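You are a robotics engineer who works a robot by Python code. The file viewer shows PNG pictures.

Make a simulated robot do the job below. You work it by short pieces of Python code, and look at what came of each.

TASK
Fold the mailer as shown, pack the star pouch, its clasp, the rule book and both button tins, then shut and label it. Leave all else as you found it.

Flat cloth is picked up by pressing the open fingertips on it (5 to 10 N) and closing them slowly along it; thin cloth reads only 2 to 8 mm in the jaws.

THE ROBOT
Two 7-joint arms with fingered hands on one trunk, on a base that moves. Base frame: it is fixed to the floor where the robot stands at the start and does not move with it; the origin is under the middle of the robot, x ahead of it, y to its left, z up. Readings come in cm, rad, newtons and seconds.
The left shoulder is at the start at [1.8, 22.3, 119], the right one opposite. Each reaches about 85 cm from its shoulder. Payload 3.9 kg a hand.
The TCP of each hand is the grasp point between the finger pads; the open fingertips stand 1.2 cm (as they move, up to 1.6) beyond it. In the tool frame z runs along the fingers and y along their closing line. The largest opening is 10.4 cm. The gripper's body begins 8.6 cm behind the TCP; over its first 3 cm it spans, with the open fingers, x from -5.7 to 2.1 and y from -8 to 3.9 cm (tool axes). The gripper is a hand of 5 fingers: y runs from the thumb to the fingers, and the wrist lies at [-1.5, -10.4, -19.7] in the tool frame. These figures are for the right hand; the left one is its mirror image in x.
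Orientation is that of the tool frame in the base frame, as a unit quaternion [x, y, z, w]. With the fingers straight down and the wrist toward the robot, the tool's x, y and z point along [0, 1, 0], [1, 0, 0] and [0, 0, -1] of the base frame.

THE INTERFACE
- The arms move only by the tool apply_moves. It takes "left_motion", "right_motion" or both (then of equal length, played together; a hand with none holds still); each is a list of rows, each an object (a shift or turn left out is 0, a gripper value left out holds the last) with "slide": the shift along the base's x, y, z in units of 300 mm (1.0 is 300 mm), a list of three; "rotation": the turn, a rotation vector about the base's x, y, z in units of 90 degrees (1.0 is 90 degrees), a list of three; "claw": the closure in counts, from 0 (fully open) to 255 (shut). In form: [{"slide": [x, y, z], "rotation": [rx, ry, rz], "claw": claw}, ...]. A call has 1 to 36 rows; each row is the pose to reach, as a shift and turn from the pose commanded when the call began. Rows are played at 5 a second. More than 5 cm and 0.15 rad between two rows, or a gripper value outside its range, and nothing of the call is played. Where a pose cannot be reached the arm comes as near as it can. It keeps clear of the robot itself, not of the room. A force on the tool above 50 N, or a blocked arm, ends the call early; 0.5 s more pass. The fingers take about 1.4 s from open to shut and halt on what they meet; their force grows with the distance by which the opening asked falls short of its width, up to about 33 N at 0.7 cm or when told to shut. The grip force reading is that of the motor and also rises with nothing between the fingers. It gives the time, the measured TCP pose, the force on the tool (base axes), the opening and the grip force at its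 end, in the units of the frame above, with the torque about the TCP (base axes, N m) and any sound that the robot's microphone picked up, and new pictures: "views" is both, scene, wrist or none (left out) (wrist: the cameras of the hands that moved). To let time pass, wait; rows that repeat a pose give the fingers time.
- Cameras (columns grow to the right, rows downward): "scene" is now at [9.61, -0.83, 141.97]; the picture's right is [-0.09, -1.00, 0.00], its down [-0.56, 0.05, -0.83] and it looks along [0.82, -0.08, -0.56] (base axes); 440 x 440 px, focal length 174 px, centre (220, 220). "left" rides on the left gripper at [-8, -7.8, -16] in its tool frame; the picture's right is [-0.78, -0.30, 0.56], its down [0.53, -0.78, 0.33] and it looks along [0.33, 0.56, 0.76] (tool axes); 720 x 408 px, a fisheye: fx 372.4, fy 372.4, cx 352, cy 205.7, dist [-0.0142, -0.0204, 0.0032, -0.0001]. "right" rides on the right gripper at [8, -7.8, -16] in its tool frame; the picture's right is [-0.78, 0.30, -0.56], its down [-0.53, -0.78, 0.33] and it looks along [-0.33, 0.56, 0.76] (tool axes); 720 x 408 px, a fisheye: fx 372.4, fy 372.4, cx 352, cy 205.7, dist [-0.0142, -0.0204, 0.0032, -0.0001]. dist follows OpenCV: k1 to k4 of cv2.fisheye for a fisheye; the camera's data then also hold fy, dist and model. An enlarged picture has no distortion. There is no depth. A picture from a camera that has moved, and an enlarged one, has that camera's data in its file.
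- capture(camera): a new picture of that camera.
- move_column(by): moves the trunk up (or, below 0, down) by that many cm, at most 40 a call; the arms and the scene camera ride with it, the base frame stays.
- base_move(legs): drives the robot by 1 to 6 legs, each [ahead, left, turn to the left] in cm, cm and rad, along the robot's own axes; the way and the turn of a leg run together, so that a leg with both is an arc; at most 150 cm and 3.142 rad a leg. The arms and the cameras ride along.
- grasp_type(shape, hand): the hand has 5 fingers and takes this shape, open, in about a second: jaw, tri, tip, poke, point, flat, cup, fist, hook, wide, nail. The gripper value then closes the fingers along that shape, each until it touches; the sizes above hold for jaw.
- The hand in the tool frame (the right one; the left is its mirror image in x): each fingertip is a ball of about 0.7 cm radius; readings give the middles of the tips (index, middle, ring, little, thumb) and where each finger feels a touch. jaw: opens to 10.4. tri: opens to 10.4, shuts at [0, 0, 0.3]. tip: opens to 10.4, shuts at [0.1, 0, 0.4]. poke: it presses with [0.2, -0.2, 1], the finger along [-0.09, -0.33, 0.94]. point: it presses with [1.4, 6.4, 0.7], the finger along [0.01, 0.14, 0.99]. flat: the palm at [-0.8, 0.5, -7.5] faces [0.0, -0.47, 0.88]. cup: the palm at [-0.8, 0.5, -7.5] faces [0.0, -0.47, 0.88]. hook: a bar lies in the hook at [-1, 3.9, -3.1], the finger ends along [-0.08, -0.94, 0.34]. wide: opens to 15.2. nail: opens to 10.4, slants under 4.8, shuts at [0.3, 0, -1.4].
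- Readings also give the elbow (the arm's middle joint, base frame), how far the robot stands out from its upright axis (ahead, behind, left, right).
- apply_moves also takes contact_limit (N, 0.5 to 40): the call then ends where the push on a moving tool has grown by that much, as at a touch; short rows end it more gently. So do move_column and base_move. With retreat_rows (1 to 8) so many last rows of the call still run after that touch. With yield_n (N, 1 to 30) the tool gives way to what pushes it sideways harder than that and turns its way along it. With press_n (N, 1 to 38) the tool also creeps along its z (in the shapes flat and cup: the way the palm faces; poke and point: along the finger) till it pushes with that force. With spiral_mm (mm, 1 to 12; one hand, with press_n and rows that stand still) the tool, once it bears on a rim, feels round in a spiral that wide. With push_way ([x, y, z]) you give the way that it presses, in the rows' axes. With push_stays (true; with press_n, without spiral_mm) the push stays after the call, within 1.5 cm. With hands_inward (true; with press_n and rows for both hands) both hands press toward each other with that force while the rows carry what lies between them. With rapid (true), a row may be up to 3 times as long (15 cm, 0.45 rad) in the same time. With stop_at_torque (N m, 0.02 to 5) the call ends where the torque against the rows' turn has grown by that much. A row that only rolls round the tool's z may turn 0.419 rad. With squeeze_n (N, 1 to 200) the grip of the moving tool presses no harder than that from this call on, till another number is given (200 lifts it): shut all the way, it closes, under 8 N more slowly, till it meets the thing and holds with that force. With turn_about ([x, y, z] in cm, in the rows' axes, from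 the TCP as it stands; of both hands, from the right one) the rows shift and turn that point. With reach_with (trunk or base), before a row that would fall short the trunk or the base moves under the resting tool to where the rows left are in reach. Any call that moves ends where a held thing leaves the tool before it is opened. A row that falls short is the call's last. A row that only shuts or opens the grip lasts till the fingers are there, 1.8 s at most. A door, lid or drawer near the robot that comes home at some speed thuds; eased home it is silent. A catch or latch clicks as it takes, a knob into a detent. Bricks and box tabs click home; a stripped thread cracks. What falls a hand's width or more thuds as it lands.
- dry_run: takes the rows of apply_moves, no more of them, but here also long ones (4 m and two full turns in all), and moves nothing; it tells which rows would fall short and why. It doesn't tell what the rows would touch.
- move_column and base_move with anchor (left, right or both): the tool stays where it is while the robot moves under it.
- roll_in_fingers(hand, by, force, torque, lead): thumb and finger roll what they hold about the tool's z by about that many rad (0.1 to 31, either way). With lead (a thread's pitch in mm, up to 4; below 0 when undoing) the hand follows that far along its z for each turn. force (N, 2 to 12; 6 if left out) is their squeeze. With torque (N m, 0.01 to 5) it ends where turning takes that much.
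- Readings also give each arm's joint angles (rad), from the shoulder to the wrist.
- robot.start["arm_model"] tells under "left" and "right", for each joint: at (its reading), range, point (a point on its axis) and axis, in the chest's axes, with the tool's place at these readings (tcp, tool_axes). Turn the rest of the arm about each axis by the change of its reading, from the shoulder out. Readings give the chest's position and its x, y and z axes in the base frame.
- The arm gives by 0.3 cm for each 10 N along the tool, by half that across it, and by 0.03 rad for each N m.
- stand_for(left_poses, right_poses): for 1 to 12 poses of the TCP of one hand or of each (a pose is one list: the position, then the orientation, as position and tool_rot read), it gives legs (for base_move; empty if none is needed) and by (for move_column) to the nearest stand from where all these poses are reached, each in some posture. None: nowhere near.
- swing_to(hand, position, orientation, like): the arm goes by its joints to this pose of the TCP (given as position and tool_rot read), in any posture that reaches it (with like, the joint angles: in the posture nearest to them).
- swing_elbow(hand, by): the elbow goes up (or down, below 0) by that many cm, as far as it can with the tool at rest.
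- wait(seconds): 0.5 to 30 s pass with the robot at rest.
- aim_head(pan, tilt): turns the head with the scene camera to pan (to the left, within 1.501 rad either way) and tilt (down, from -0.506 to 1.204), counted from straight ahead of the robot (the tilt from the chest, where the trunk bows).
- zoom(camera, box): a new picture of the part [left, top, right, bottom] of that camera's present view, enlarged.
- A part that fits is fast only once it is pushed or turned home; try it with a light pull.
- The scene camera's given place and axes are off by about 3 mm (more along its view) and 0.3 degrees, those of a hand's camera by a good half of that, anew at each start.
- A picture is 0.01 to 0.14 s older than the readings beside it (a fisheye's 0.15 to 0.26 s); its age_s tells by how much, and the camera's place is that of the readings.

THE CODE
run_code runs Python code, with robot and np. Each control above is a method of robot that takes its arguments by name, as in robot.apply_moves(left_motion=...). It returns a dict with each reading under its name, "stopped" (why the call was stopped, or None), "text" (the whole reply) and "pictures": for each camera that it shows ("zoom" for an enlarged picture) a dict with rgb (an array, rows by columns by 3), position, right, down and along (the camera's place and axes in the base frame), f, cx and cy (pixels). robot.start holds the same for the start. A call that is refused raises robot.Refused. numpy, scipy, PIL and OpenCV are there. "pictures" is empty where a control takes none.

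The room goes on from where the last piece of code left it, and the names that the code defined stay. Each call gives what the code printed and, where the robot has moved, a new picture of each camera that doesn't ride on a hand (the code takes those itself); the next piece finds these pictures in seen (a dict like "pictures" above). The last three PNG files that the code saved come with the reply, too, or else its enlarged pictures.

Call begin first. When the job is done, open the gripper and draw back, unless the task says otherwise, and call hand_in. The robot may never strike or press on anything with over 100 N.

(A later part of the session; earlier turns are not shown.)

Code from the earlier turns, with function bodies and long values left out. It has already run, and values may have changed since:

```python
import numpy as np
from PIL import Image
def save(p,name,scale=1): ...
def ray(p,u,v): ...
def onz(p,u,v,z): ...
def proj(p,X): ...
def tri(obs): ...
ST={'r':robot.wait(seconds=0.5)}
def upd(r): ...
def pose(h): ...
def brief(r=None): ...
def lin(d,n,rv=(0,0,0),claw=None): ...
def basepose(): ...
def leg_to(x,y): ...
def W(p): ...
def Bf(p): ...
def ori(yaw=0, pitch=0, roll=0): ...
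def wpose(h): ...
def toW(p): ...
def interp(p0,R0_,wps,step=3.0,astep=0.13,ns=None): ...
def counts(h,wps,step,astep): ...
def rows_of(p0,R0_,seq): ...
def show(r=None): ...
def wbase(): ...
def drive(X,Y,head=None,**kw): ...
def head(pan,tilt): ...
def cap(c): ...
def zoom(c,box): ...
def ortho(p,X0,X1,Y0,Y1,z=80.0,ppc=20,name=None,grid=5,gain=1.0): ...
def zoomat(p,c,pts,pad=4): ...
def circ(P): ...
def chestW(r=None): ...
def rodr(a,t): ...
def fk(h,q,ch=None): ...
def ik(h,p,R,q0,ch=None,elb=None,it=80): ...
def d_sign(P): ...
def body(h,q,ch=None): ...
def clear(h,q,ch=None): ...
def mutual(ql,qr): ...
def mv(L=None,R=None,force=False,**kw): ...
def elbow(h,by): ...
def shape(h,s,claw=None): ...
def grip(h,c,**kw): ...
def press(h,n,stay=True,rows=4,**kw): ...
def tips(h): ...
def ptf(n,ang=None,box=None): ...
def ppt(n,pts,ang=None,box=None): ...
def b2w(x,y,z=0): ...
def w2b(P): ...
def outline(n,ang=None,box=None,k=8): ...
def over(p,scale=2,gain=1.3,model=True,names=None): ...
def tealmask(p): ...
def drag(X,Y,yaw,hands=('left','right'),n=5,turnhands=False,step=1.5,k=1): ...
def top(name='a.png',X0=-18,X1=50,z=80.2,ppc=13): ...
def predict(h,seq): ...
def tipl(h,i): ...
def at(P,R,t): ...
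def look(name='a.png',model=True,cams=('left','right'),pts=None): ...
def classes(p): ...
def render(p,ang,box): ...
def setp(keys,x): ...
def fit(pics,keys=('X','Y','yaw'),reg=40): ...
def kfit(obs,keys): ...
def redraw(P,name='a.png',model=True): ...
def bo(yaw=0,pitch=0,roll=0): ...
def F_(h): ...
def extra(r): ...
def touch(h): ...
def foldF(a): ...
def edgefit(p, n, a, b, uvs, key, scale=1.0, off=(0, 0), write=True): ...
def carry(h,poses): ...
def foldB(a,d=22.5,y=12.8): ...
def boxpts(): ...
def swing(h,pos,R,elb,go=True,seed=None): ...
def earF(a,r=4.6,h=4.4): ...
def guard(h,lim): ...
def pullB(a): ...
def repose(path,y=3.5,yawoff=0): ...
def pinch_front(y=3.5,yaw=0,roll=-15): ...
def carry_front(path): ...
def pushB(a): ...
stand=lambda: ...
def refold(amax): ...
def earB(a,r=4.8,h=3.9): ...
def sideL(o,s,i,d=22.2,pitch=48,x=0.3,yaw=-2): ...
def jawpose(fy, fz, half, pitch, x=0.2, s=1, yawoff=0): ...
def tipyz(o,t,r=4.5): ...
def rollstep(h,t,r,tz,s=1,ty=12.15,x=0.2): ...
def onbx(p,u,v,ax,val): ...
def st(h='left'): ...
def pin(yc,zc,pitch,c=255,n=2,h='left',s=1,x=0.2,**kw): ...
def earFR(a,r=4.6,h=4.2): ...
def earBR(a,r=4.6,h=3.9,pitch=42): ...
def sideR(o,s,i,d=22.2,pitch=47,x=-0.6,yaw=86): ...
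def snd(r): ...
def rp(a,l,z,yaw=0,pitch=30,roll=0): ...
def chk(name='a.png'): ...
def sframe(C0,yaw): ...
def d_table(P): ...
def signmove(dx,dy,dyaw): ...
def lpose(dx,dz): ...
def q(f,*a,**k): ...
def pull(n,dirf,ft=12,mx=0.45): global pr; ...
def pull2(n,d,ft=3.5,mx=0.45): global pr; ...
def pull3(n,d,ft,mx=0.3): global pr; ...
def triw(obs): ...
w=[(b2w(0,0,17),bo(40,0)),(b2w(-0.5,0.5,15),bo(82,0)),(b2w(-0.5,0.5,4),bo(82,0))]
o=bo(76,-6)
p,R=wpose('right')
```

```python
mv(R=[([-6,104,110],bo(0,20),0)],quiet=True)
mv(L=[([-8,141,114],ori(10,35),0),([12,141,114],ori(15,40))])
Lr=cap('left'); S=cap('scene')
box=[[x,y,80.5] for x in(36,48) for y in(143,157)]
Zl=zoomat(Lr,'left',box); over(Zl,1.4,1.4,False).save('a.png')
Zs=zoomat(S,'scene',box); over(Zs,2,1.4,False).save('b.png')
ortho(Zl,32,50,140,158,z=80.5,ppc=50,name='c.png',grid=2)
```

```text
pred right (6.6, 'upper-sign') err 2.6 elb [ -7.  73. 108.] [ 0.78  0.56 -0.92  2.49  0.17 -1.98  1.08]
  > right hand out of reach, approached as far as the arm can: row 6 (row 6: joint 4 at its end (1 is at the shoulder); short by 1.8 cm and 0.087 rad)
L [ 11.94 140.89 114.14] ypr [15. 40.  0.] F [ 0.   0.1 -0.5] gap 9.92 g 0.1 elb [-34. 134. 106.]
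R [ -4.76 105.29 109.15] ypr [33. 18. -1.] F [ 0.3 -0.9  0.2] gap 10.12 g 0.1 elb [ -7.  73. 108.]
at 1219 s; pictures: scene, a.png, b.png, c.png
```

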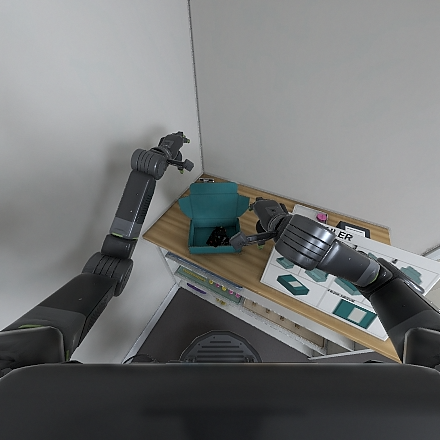

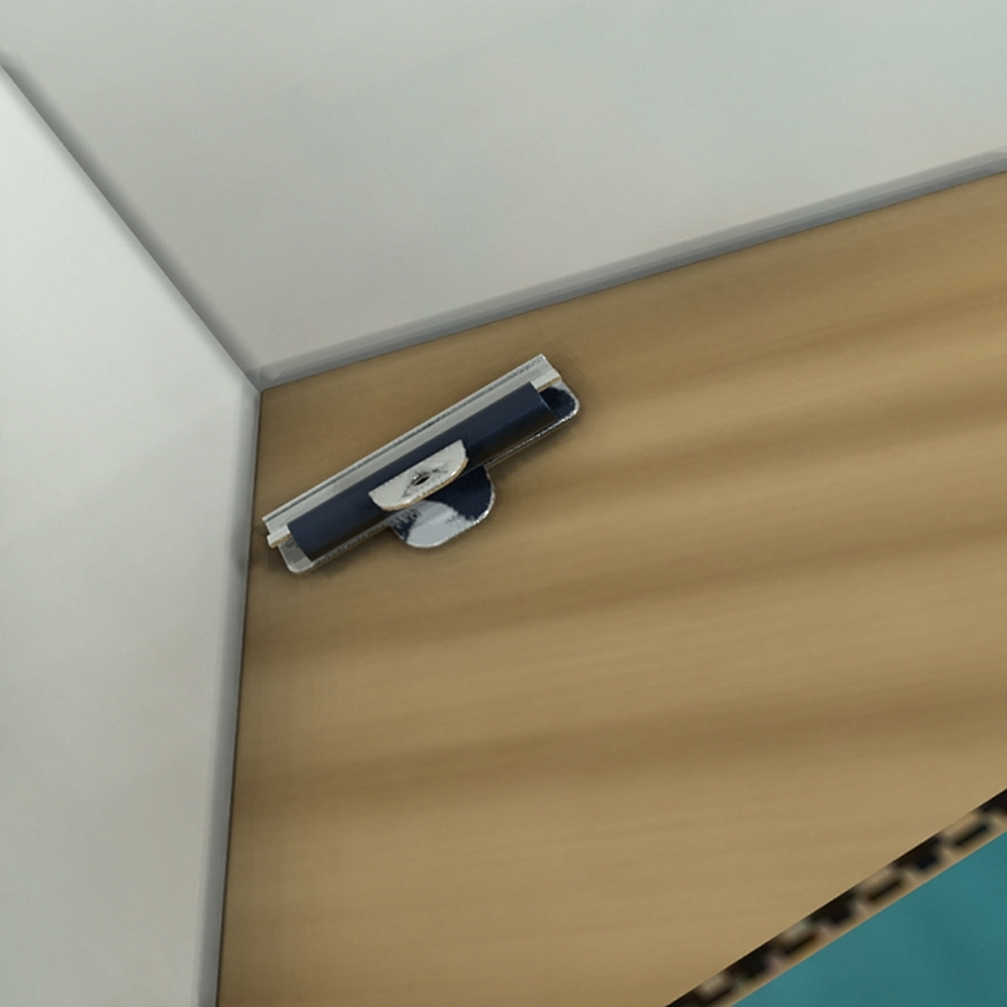

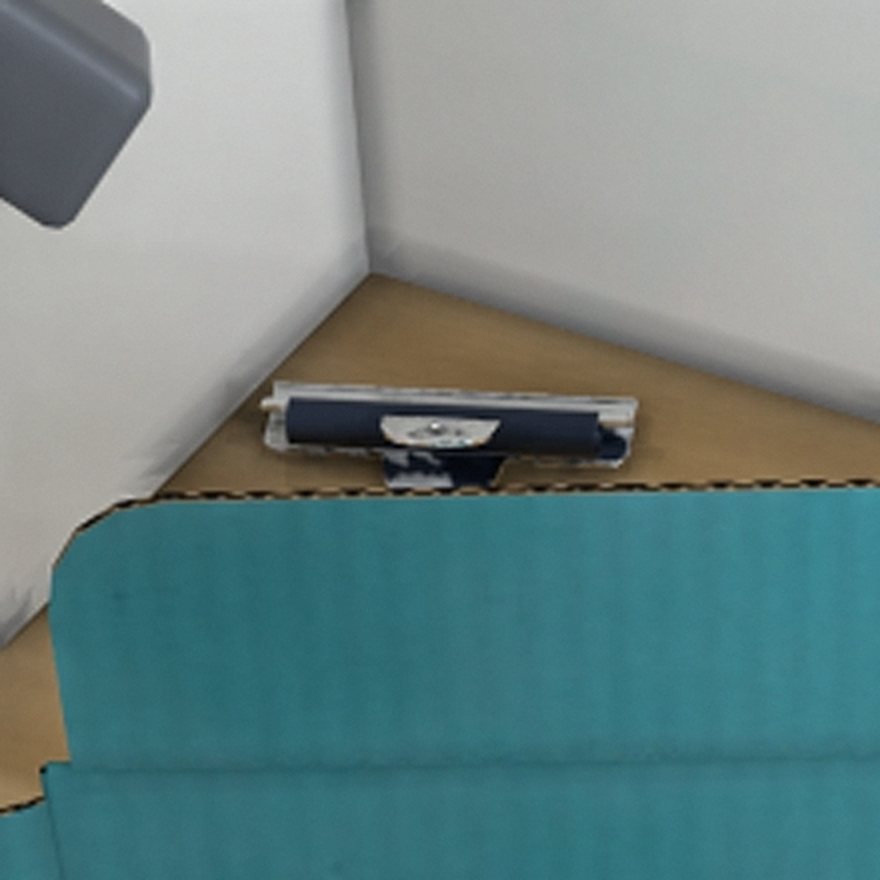

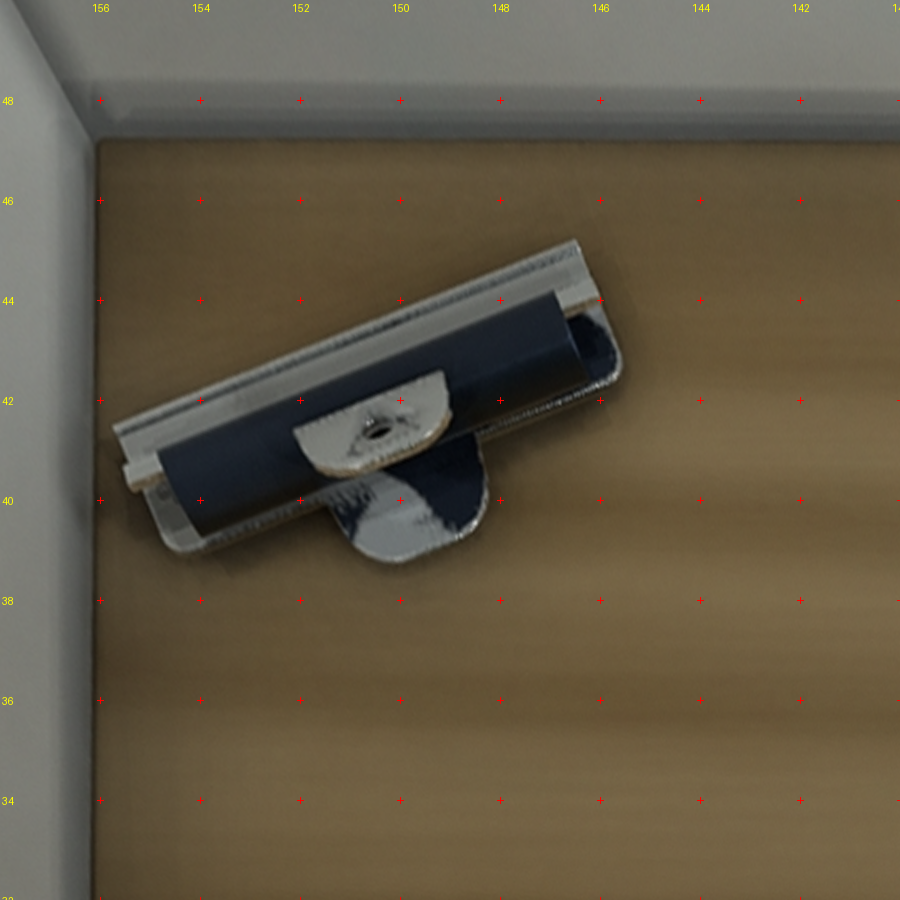

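```python
mv(L=[rp(52,20,114,0,35)],quiet=True)
drive(-75,88,5)
head(0.1,0.8)
S=cap('scene'); over(S,2,1.2,False).save('a.png')
Z=zoomat(S,'scene',[[x,y,z] for x in(-10,5) for y in(48,105) for z in (20,78)]); over(Z,2.5,1.3,False).save('b.png')
Z=zoomat(S,'scene',[[x,y,z] for x in(-10,5) for y in(100,156) for z in (20,78)]); over(Z,2.5,1.3,False).save('c.png')
```

```text
base [-75.15  88.43   5.08]
L [-24.73 112.6  113.79] ypr [ 5. 35. -0.] F [-0.2 -0.5 -1.1] gap 9.92 g 0.0 elb [-61. 121. 100.]
R [-35.84  81.05 109.23] ypr [11. 18. -1.] F [-1.   0.2  0.3] gap 10.12 g 0.1 elb [-50.  52. 108.]
at 1226 s; pictures: scene, a.png, b.png, c.png
```

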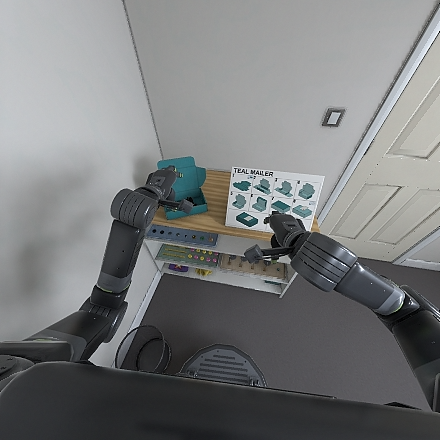

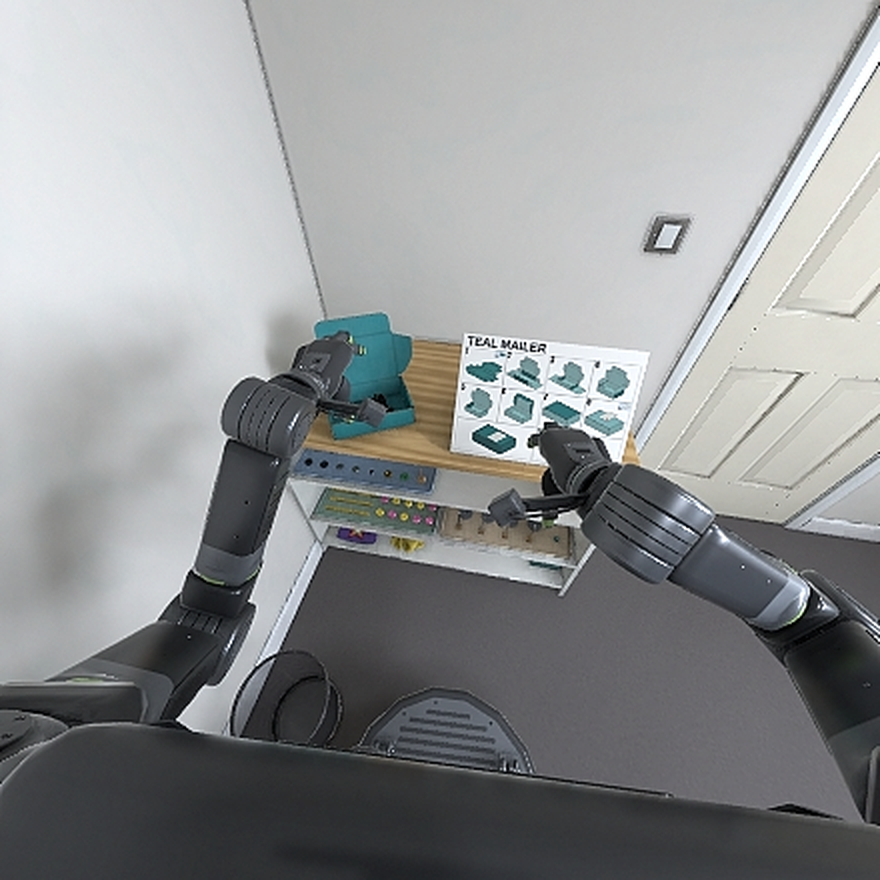

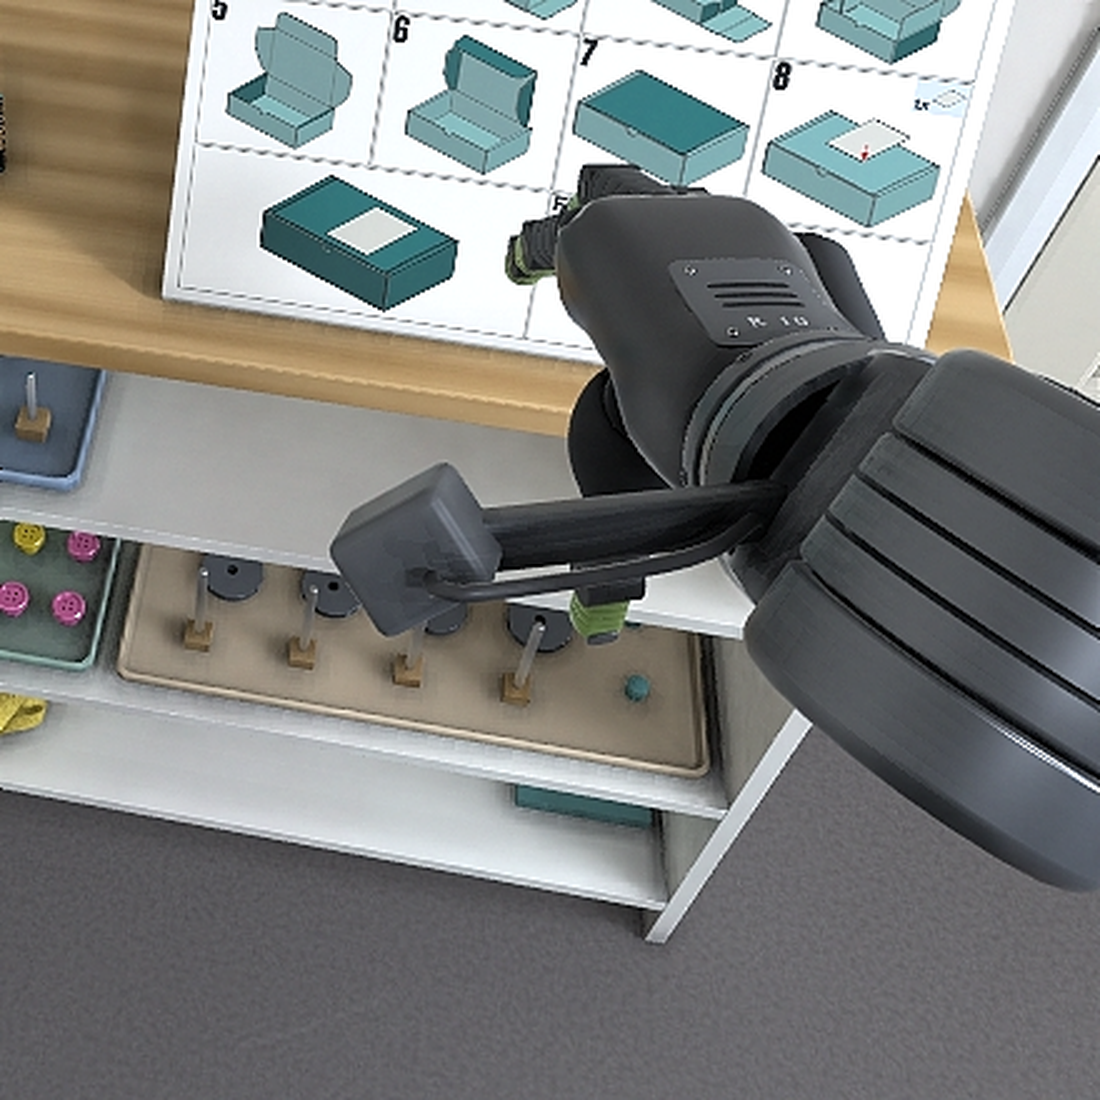

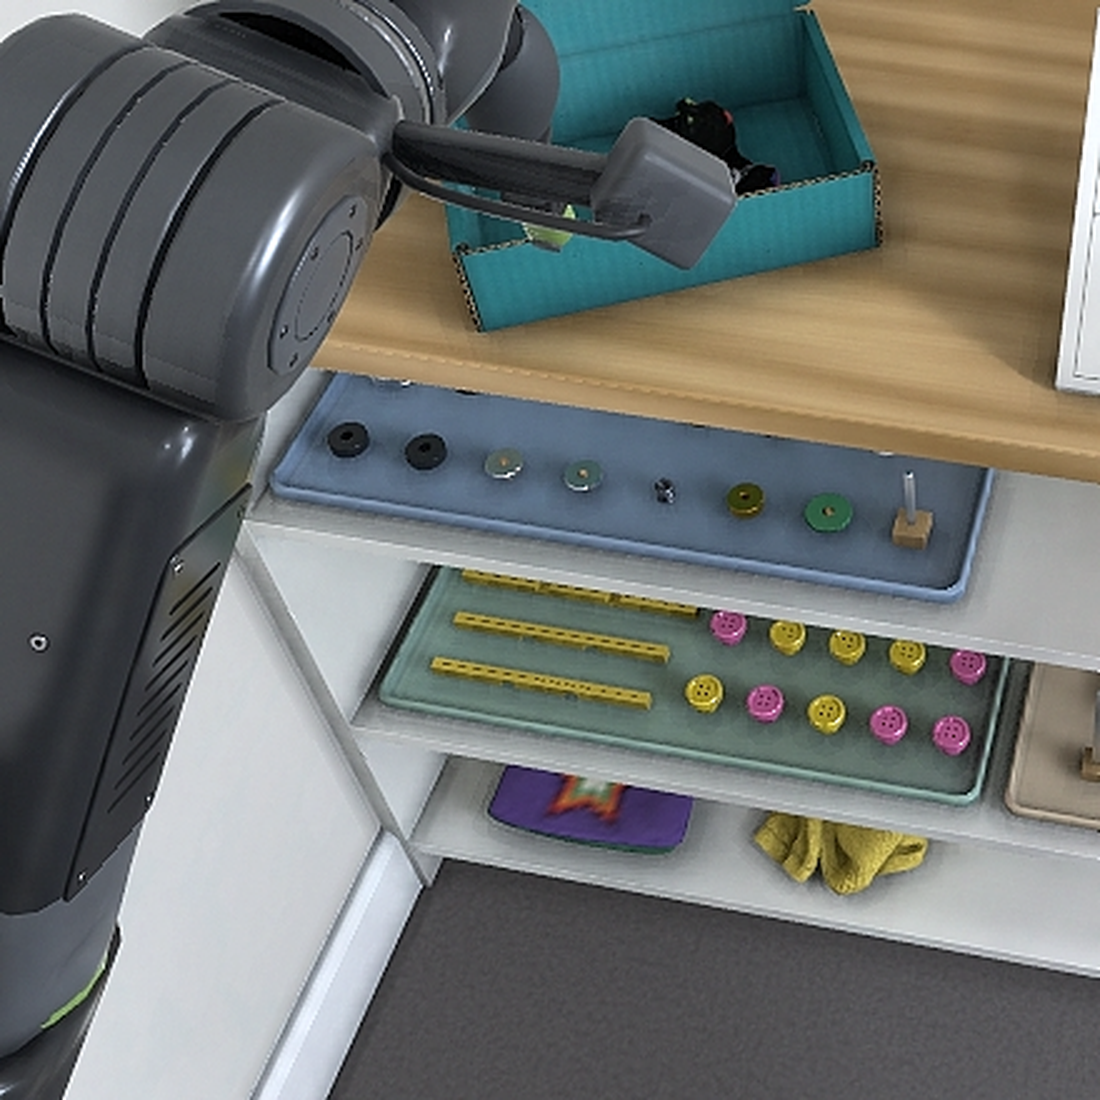

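```python
mv(R=[rp(50,-20,108,0,30)],quiet=True)
drive(-88,88,0)
r=upd(robot.move_column(by=-30)); show(r); print(r['chest position'],r['chest axes'],r['trunk travel left (down, up)'],r['stands out'])
mv(L=[rp(54,20,66,5,50)],R=[rp(54,-20,66,-5,50)])
Lr=cap('left'); Rr=cap('right')
I=Image.new('RGB',(1440,1632)); I.paste(over(Lr,2,1.5,False),(0,0)); I.paste(over(Rr,2,1.5,False),(0,816)); I.save('a.png')
```

```text
base [-87.65  87.84  -0.24]
L [-35.62 107.51 113.7 ] ypr [-0. 35.  0.] F [ 0.3 -0.3  0.1] gap 9.92 g 0.0 elb [-71. 119. 100.]
R [-37.87  67.99 107.98] ypr [-0. 30. -0.] F [-0.4  0.1  0.3] gap 10.12 g 0.1 elb [-72.  42. 109.]
L [-34.92 107.49  80.64] ypr [-0. 32.  0.] F [-0.3 -0.6  0.2] gap 9.92 g 0.1 elb [-65. 117.  65.]
R [-37.25  67.95  73.5 ] ypr [-0. 25.  0.] F [ 0.1 -0.4 -1. ] gap 10.12 g 0.1 elb [-69.  47.  68.]
[54.44, 106.41, 95.6] [[0.3224, -0.8896, -0.3236], [0.9402, 0.3406, 0.0004], [0.1099, -0.3044, 0.9462]] [-8.5, 30.6] [59.0, 45.0, 36.3, 48.1]
L [-33.51 107.64  65.77] ypr [ 5. 50. -0.] F [ 0.   0.9 -0.5] gap 9.92 g 0.0 elb [-83. 115.  62.]
R [-33.87  67.61  65.85] ypr [-5. 50. -0.] F [ 1.1  0.1 -0.2] gap 10.12 g 0.0 elb [-80.  51.  65.]
at 1236 s; pictures: scene, a.png
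```

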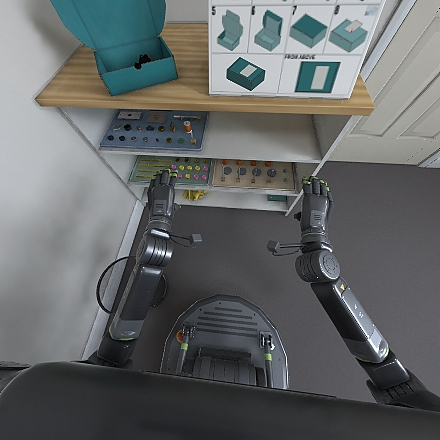

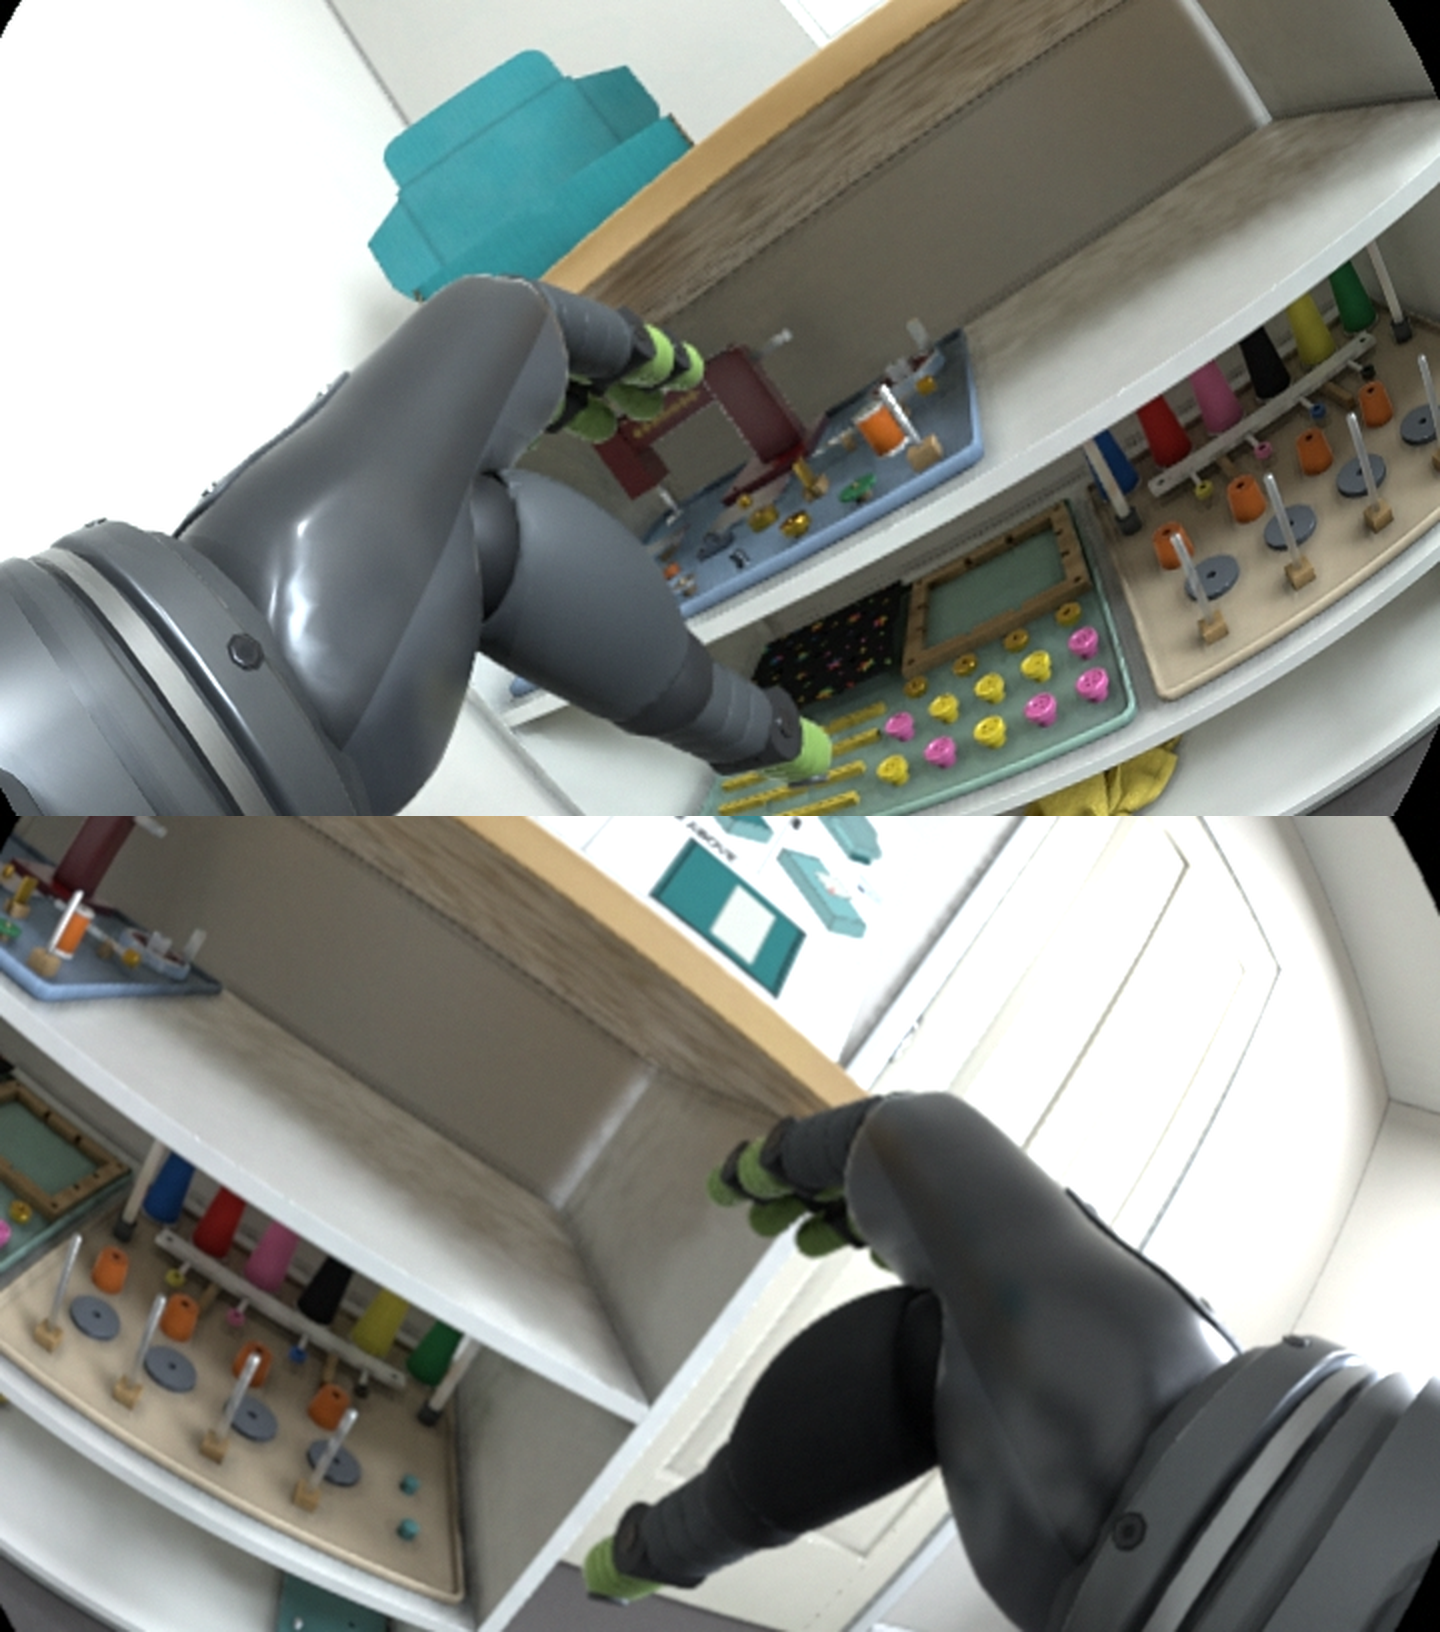

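```python
mv(L=[rp(53,20,81,0,33)],R=[rp(53,-20,81,0,33)],quiet=True)
r=upd(robot.move_column(by=30)); show(r); print(r['chest position'],r['trunk travel left (down, up)'])
head(-1.45,0.45)
S=cap('scene'); over(S,2,1.2,False).save('a.png')
```

```text
L [-34.47 107.64 111.09] ypr [-0. 33.  0.] F [ 1.1 -0.1  0. ] gap 9.92 g 0.1 elb [-72. 119.  99.]
R [-34.57  67.47 111.08] ypr [-0. 33.  0.] F [-0.6  0.5  0. ] gap 10.12 g 0.0 elb [-72.  53. 100.]
[51.29, 115.13, 126.93] [-38.5, 0.6]
at 1244 s; pictures: scene, a.png
```

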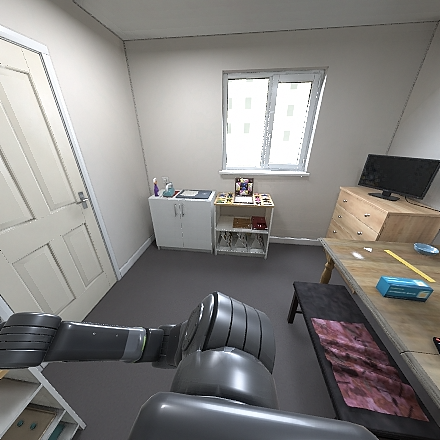

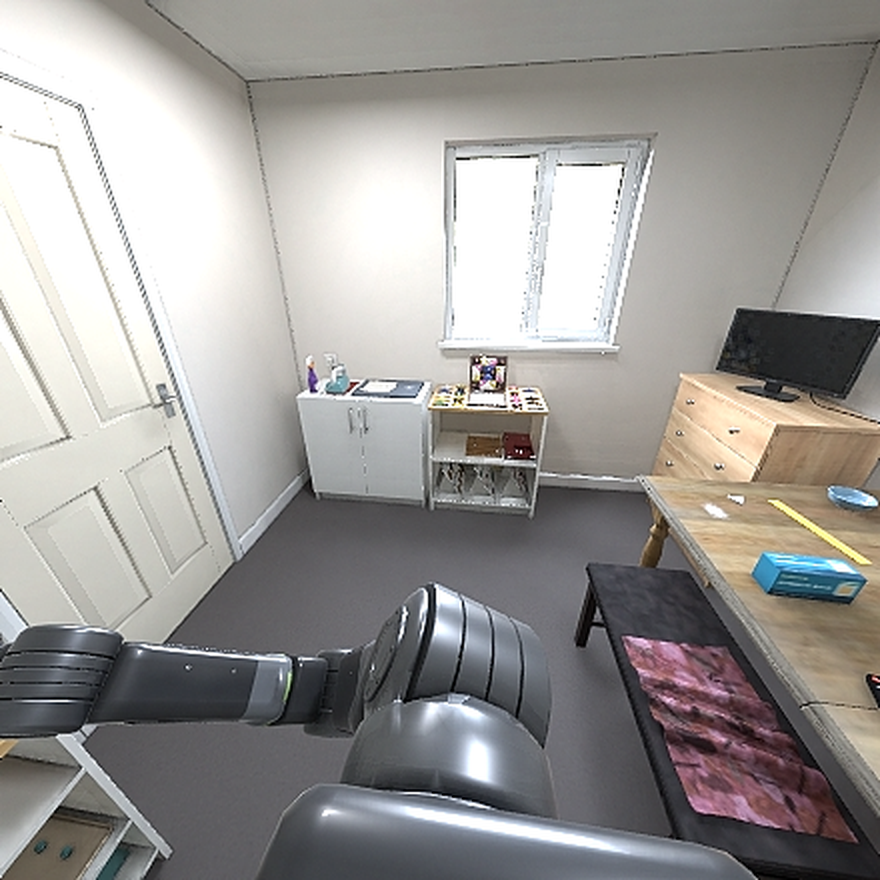

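```python
Z1=zoom('scene',[148,150,218,220]); Z2=zoom('scene',[208,165,283,240]); Z3=zoom('scene',[318,225,440,347])
I=Image.new('RGB',(1760,880)); I.paste(over(Z1,2,1.0,False),(0,0)); I.paste(over(Z2,2,1.0,False),(880,0)); I.save('a.png'); over(Z3,2,1.0,False).save('b.png')
```

```text
at 1244 s; pictures: a.png, b.png
```

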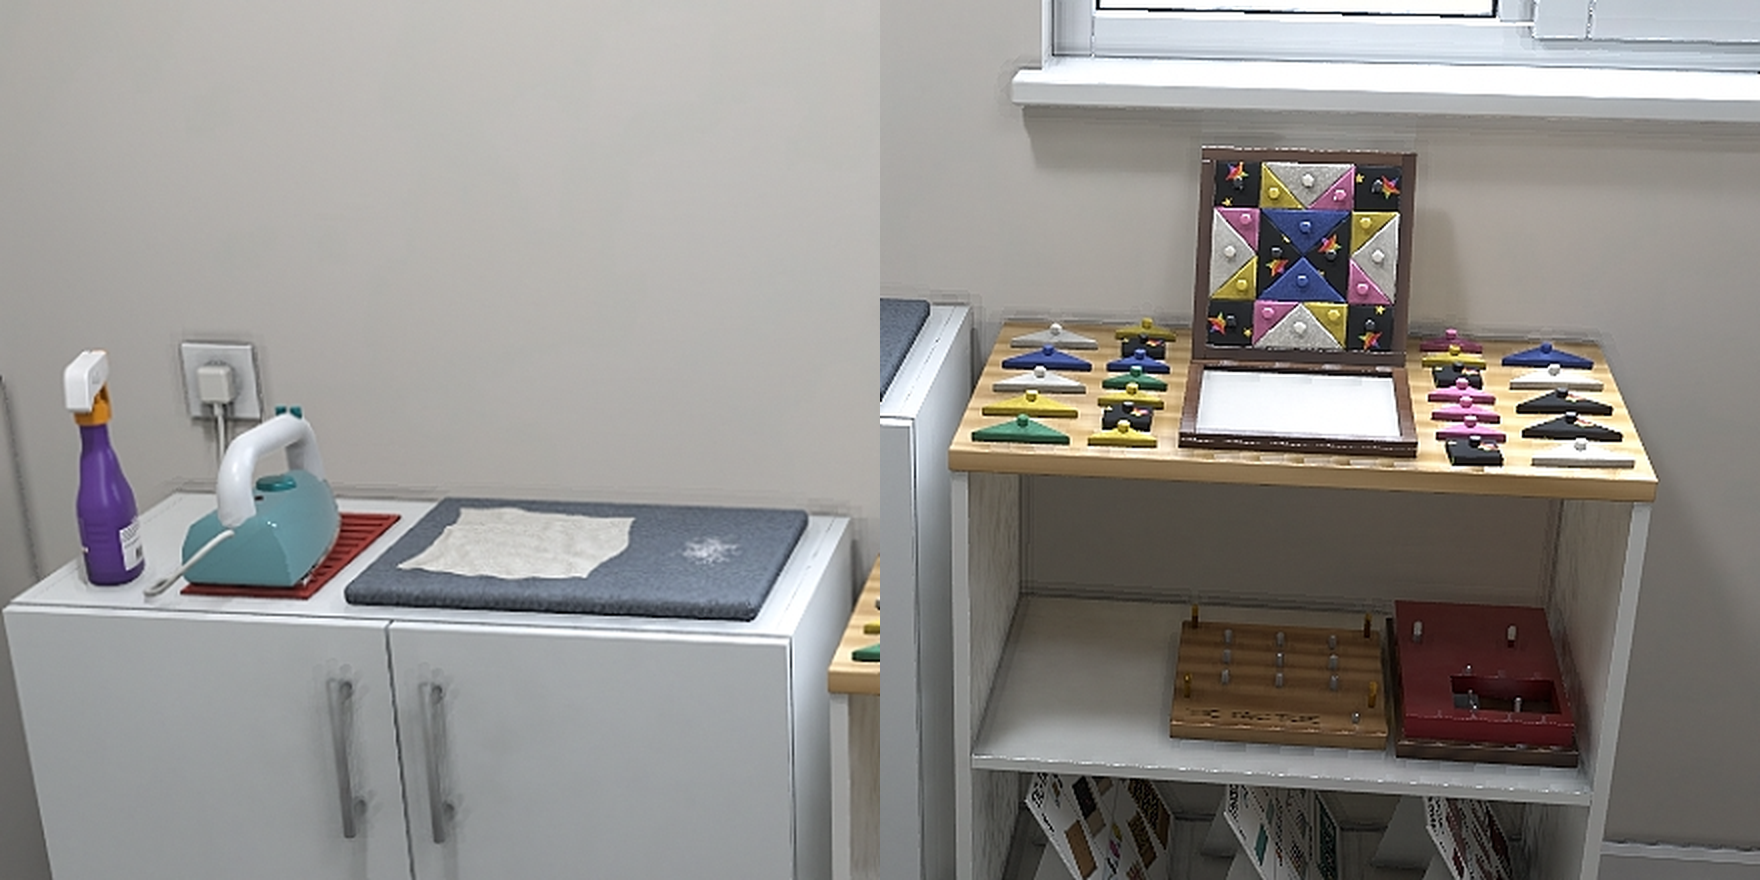

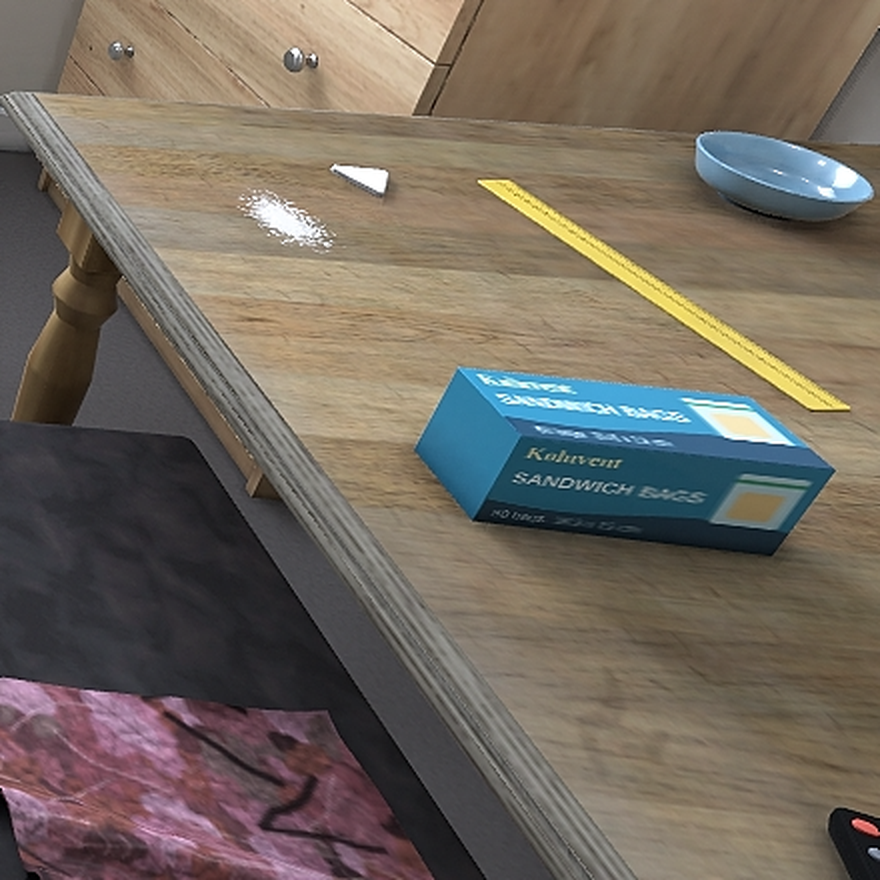

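```python
q(drive,-80,70,-85)
head(-1.45,0.6)
S=cap('scene'); over(S,2,1.2,False).save('a.png')
ortho(S,-260,-120,-40,160,z=75,ppc=6,name='b.png',grid=20)
```

```text
at 1250 s; pictures: scene, a.png, b.png
```

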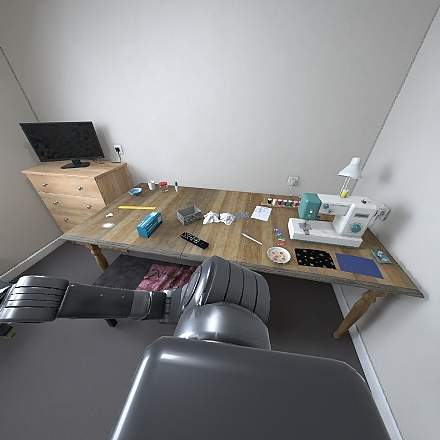

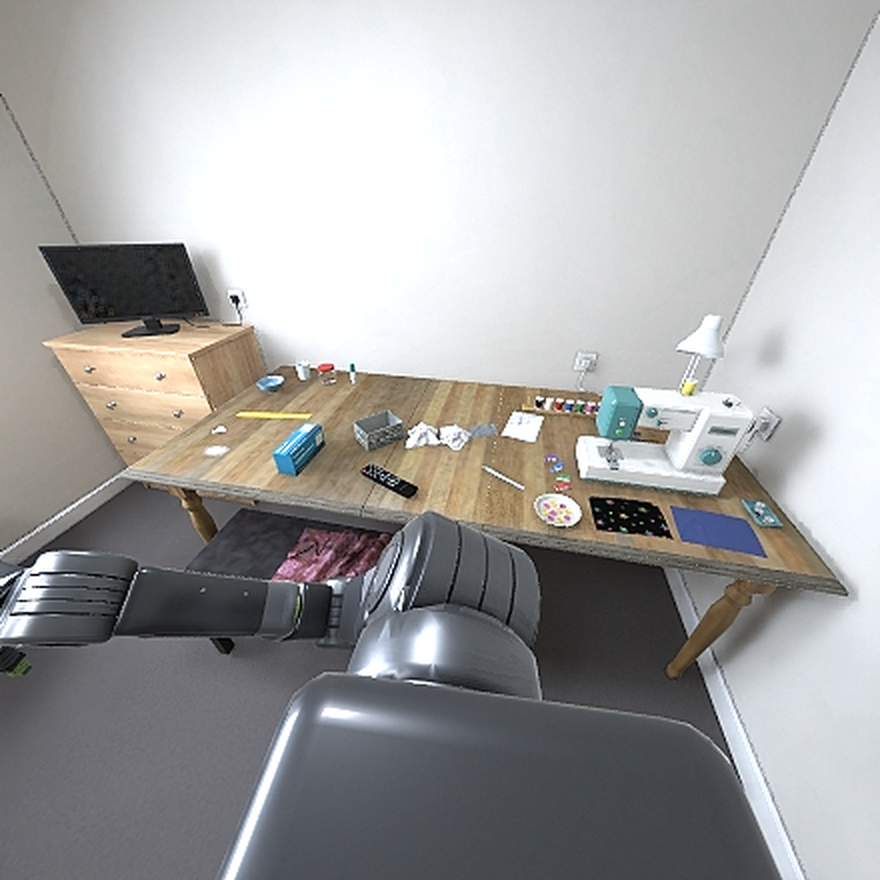

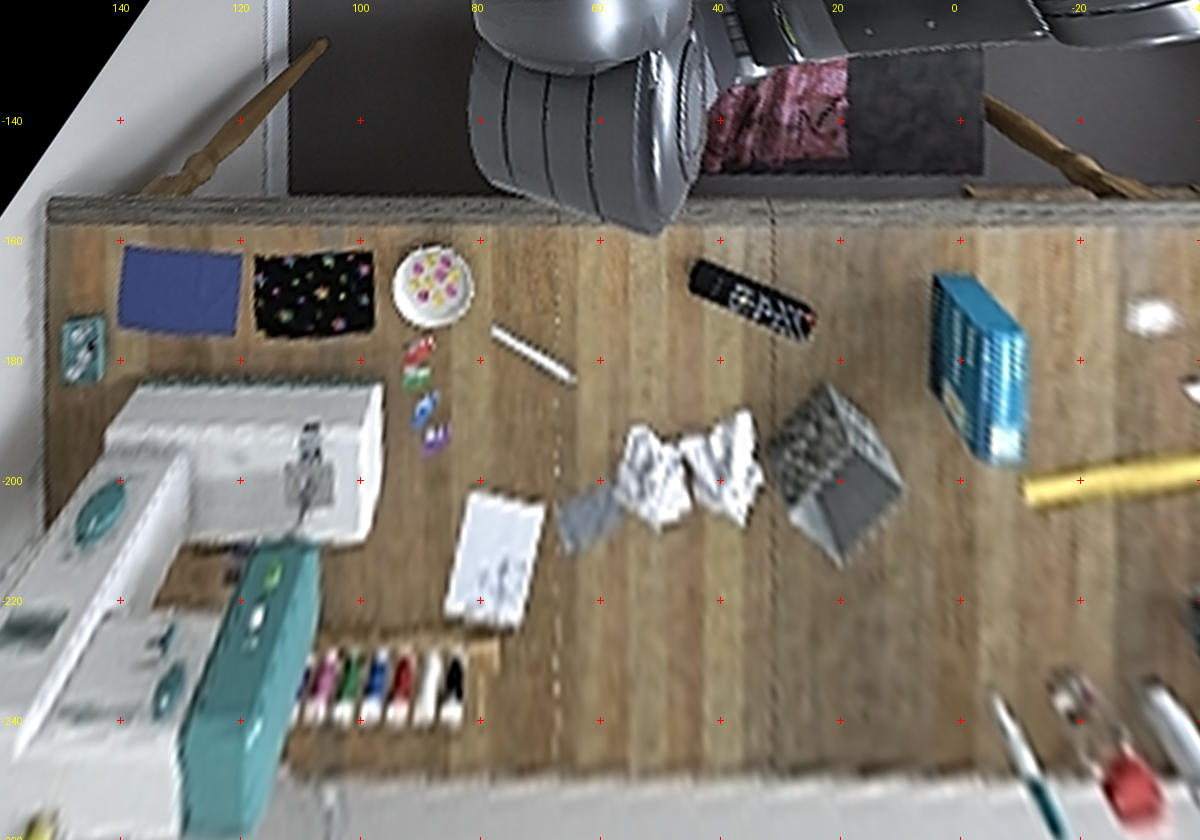

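```python
Z1=zoom('scene',[345,222,415,292]); Z2=zoom('scene',[258,215,340,297]); Z3=zoom('scene',[165,180,275,290])
I=Image.new('RGB',(1760,880)); I.paste(over(Z1,2,1.0,False),(0,0)); I.paste(over(Z2,2,1.0,False),(880,0)); I.save('a.png'); over(Z3,2,1.0,False).save('b.png')
```

```text
at 1250 s; pictures: a.png, b.png
```

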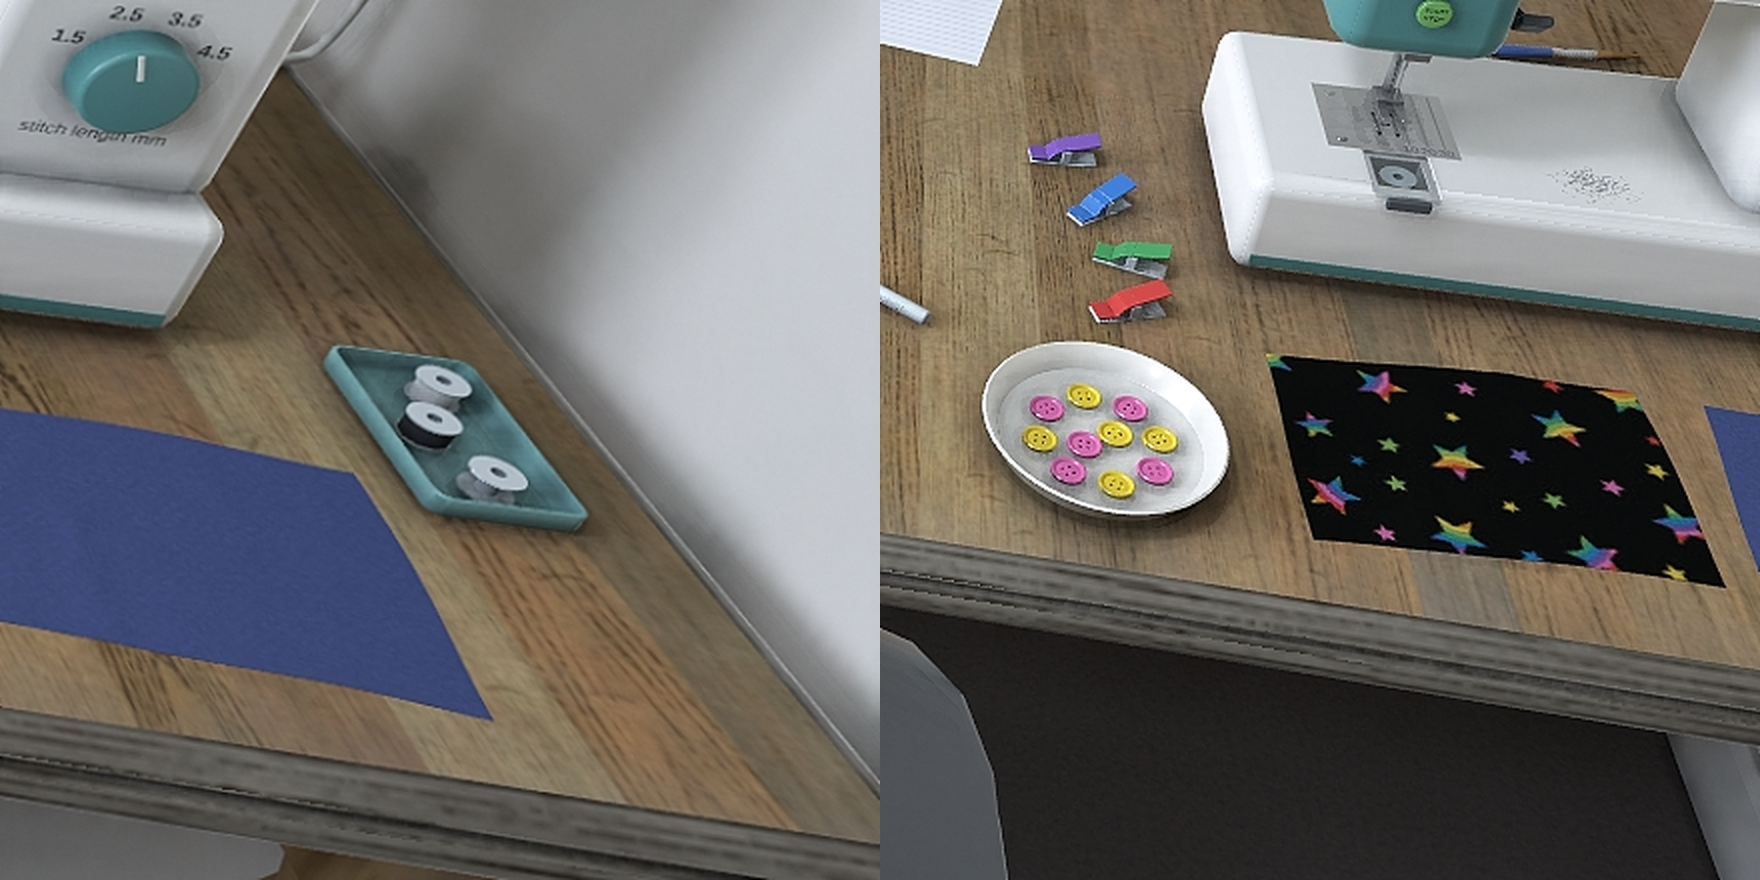

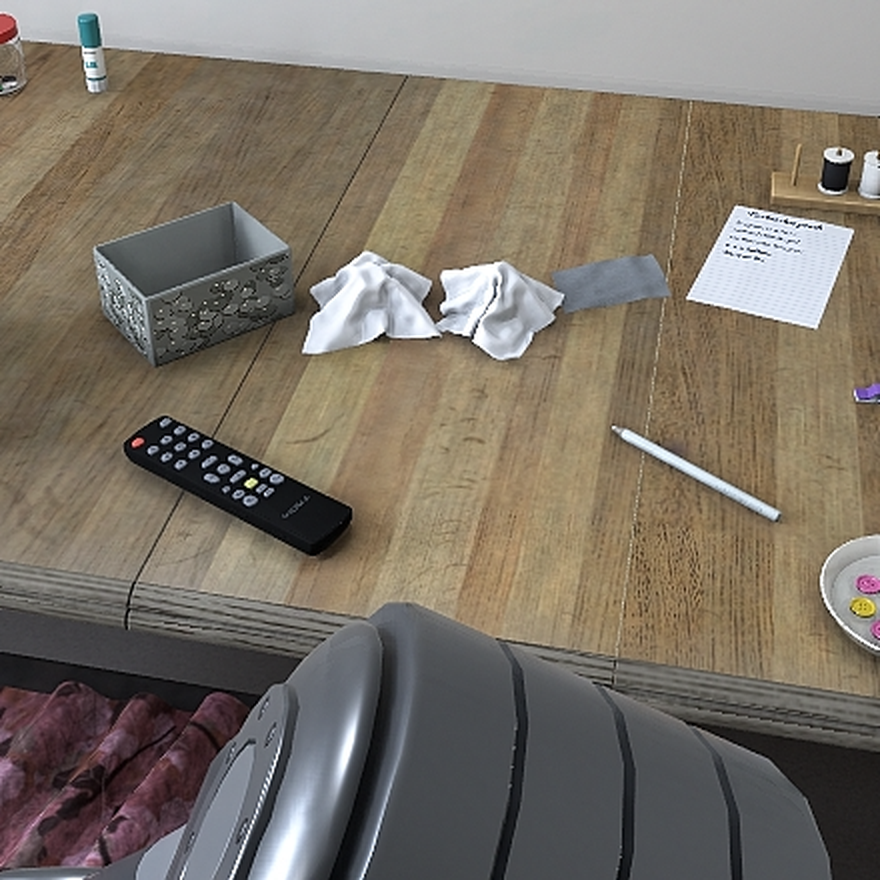

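```python
Z1=zoom('scene',[247,200,277,230]); over(Z1,2,1.0,False).save('a.png')
q(drive,-62,80,20)
head(0.1,0.85)
print(wbase()); show()
```

```text
[-62.    79.94  16.71]
L [-16.7  114.46 111.1 ] ypr [17. 33.  0.] F [-0.4 -0.1  0. ] gap 9.92 g 0.1 elb [-55. 114.  99.]
R [ -5.28  76.23 111.02] ypr [17. 34.  0.] F [-1.9 -0.5  1.1] gap 10.12 g 0.0 elb [-36.  52. 101.]
at 1258 s; pictures: scene, a.png
```

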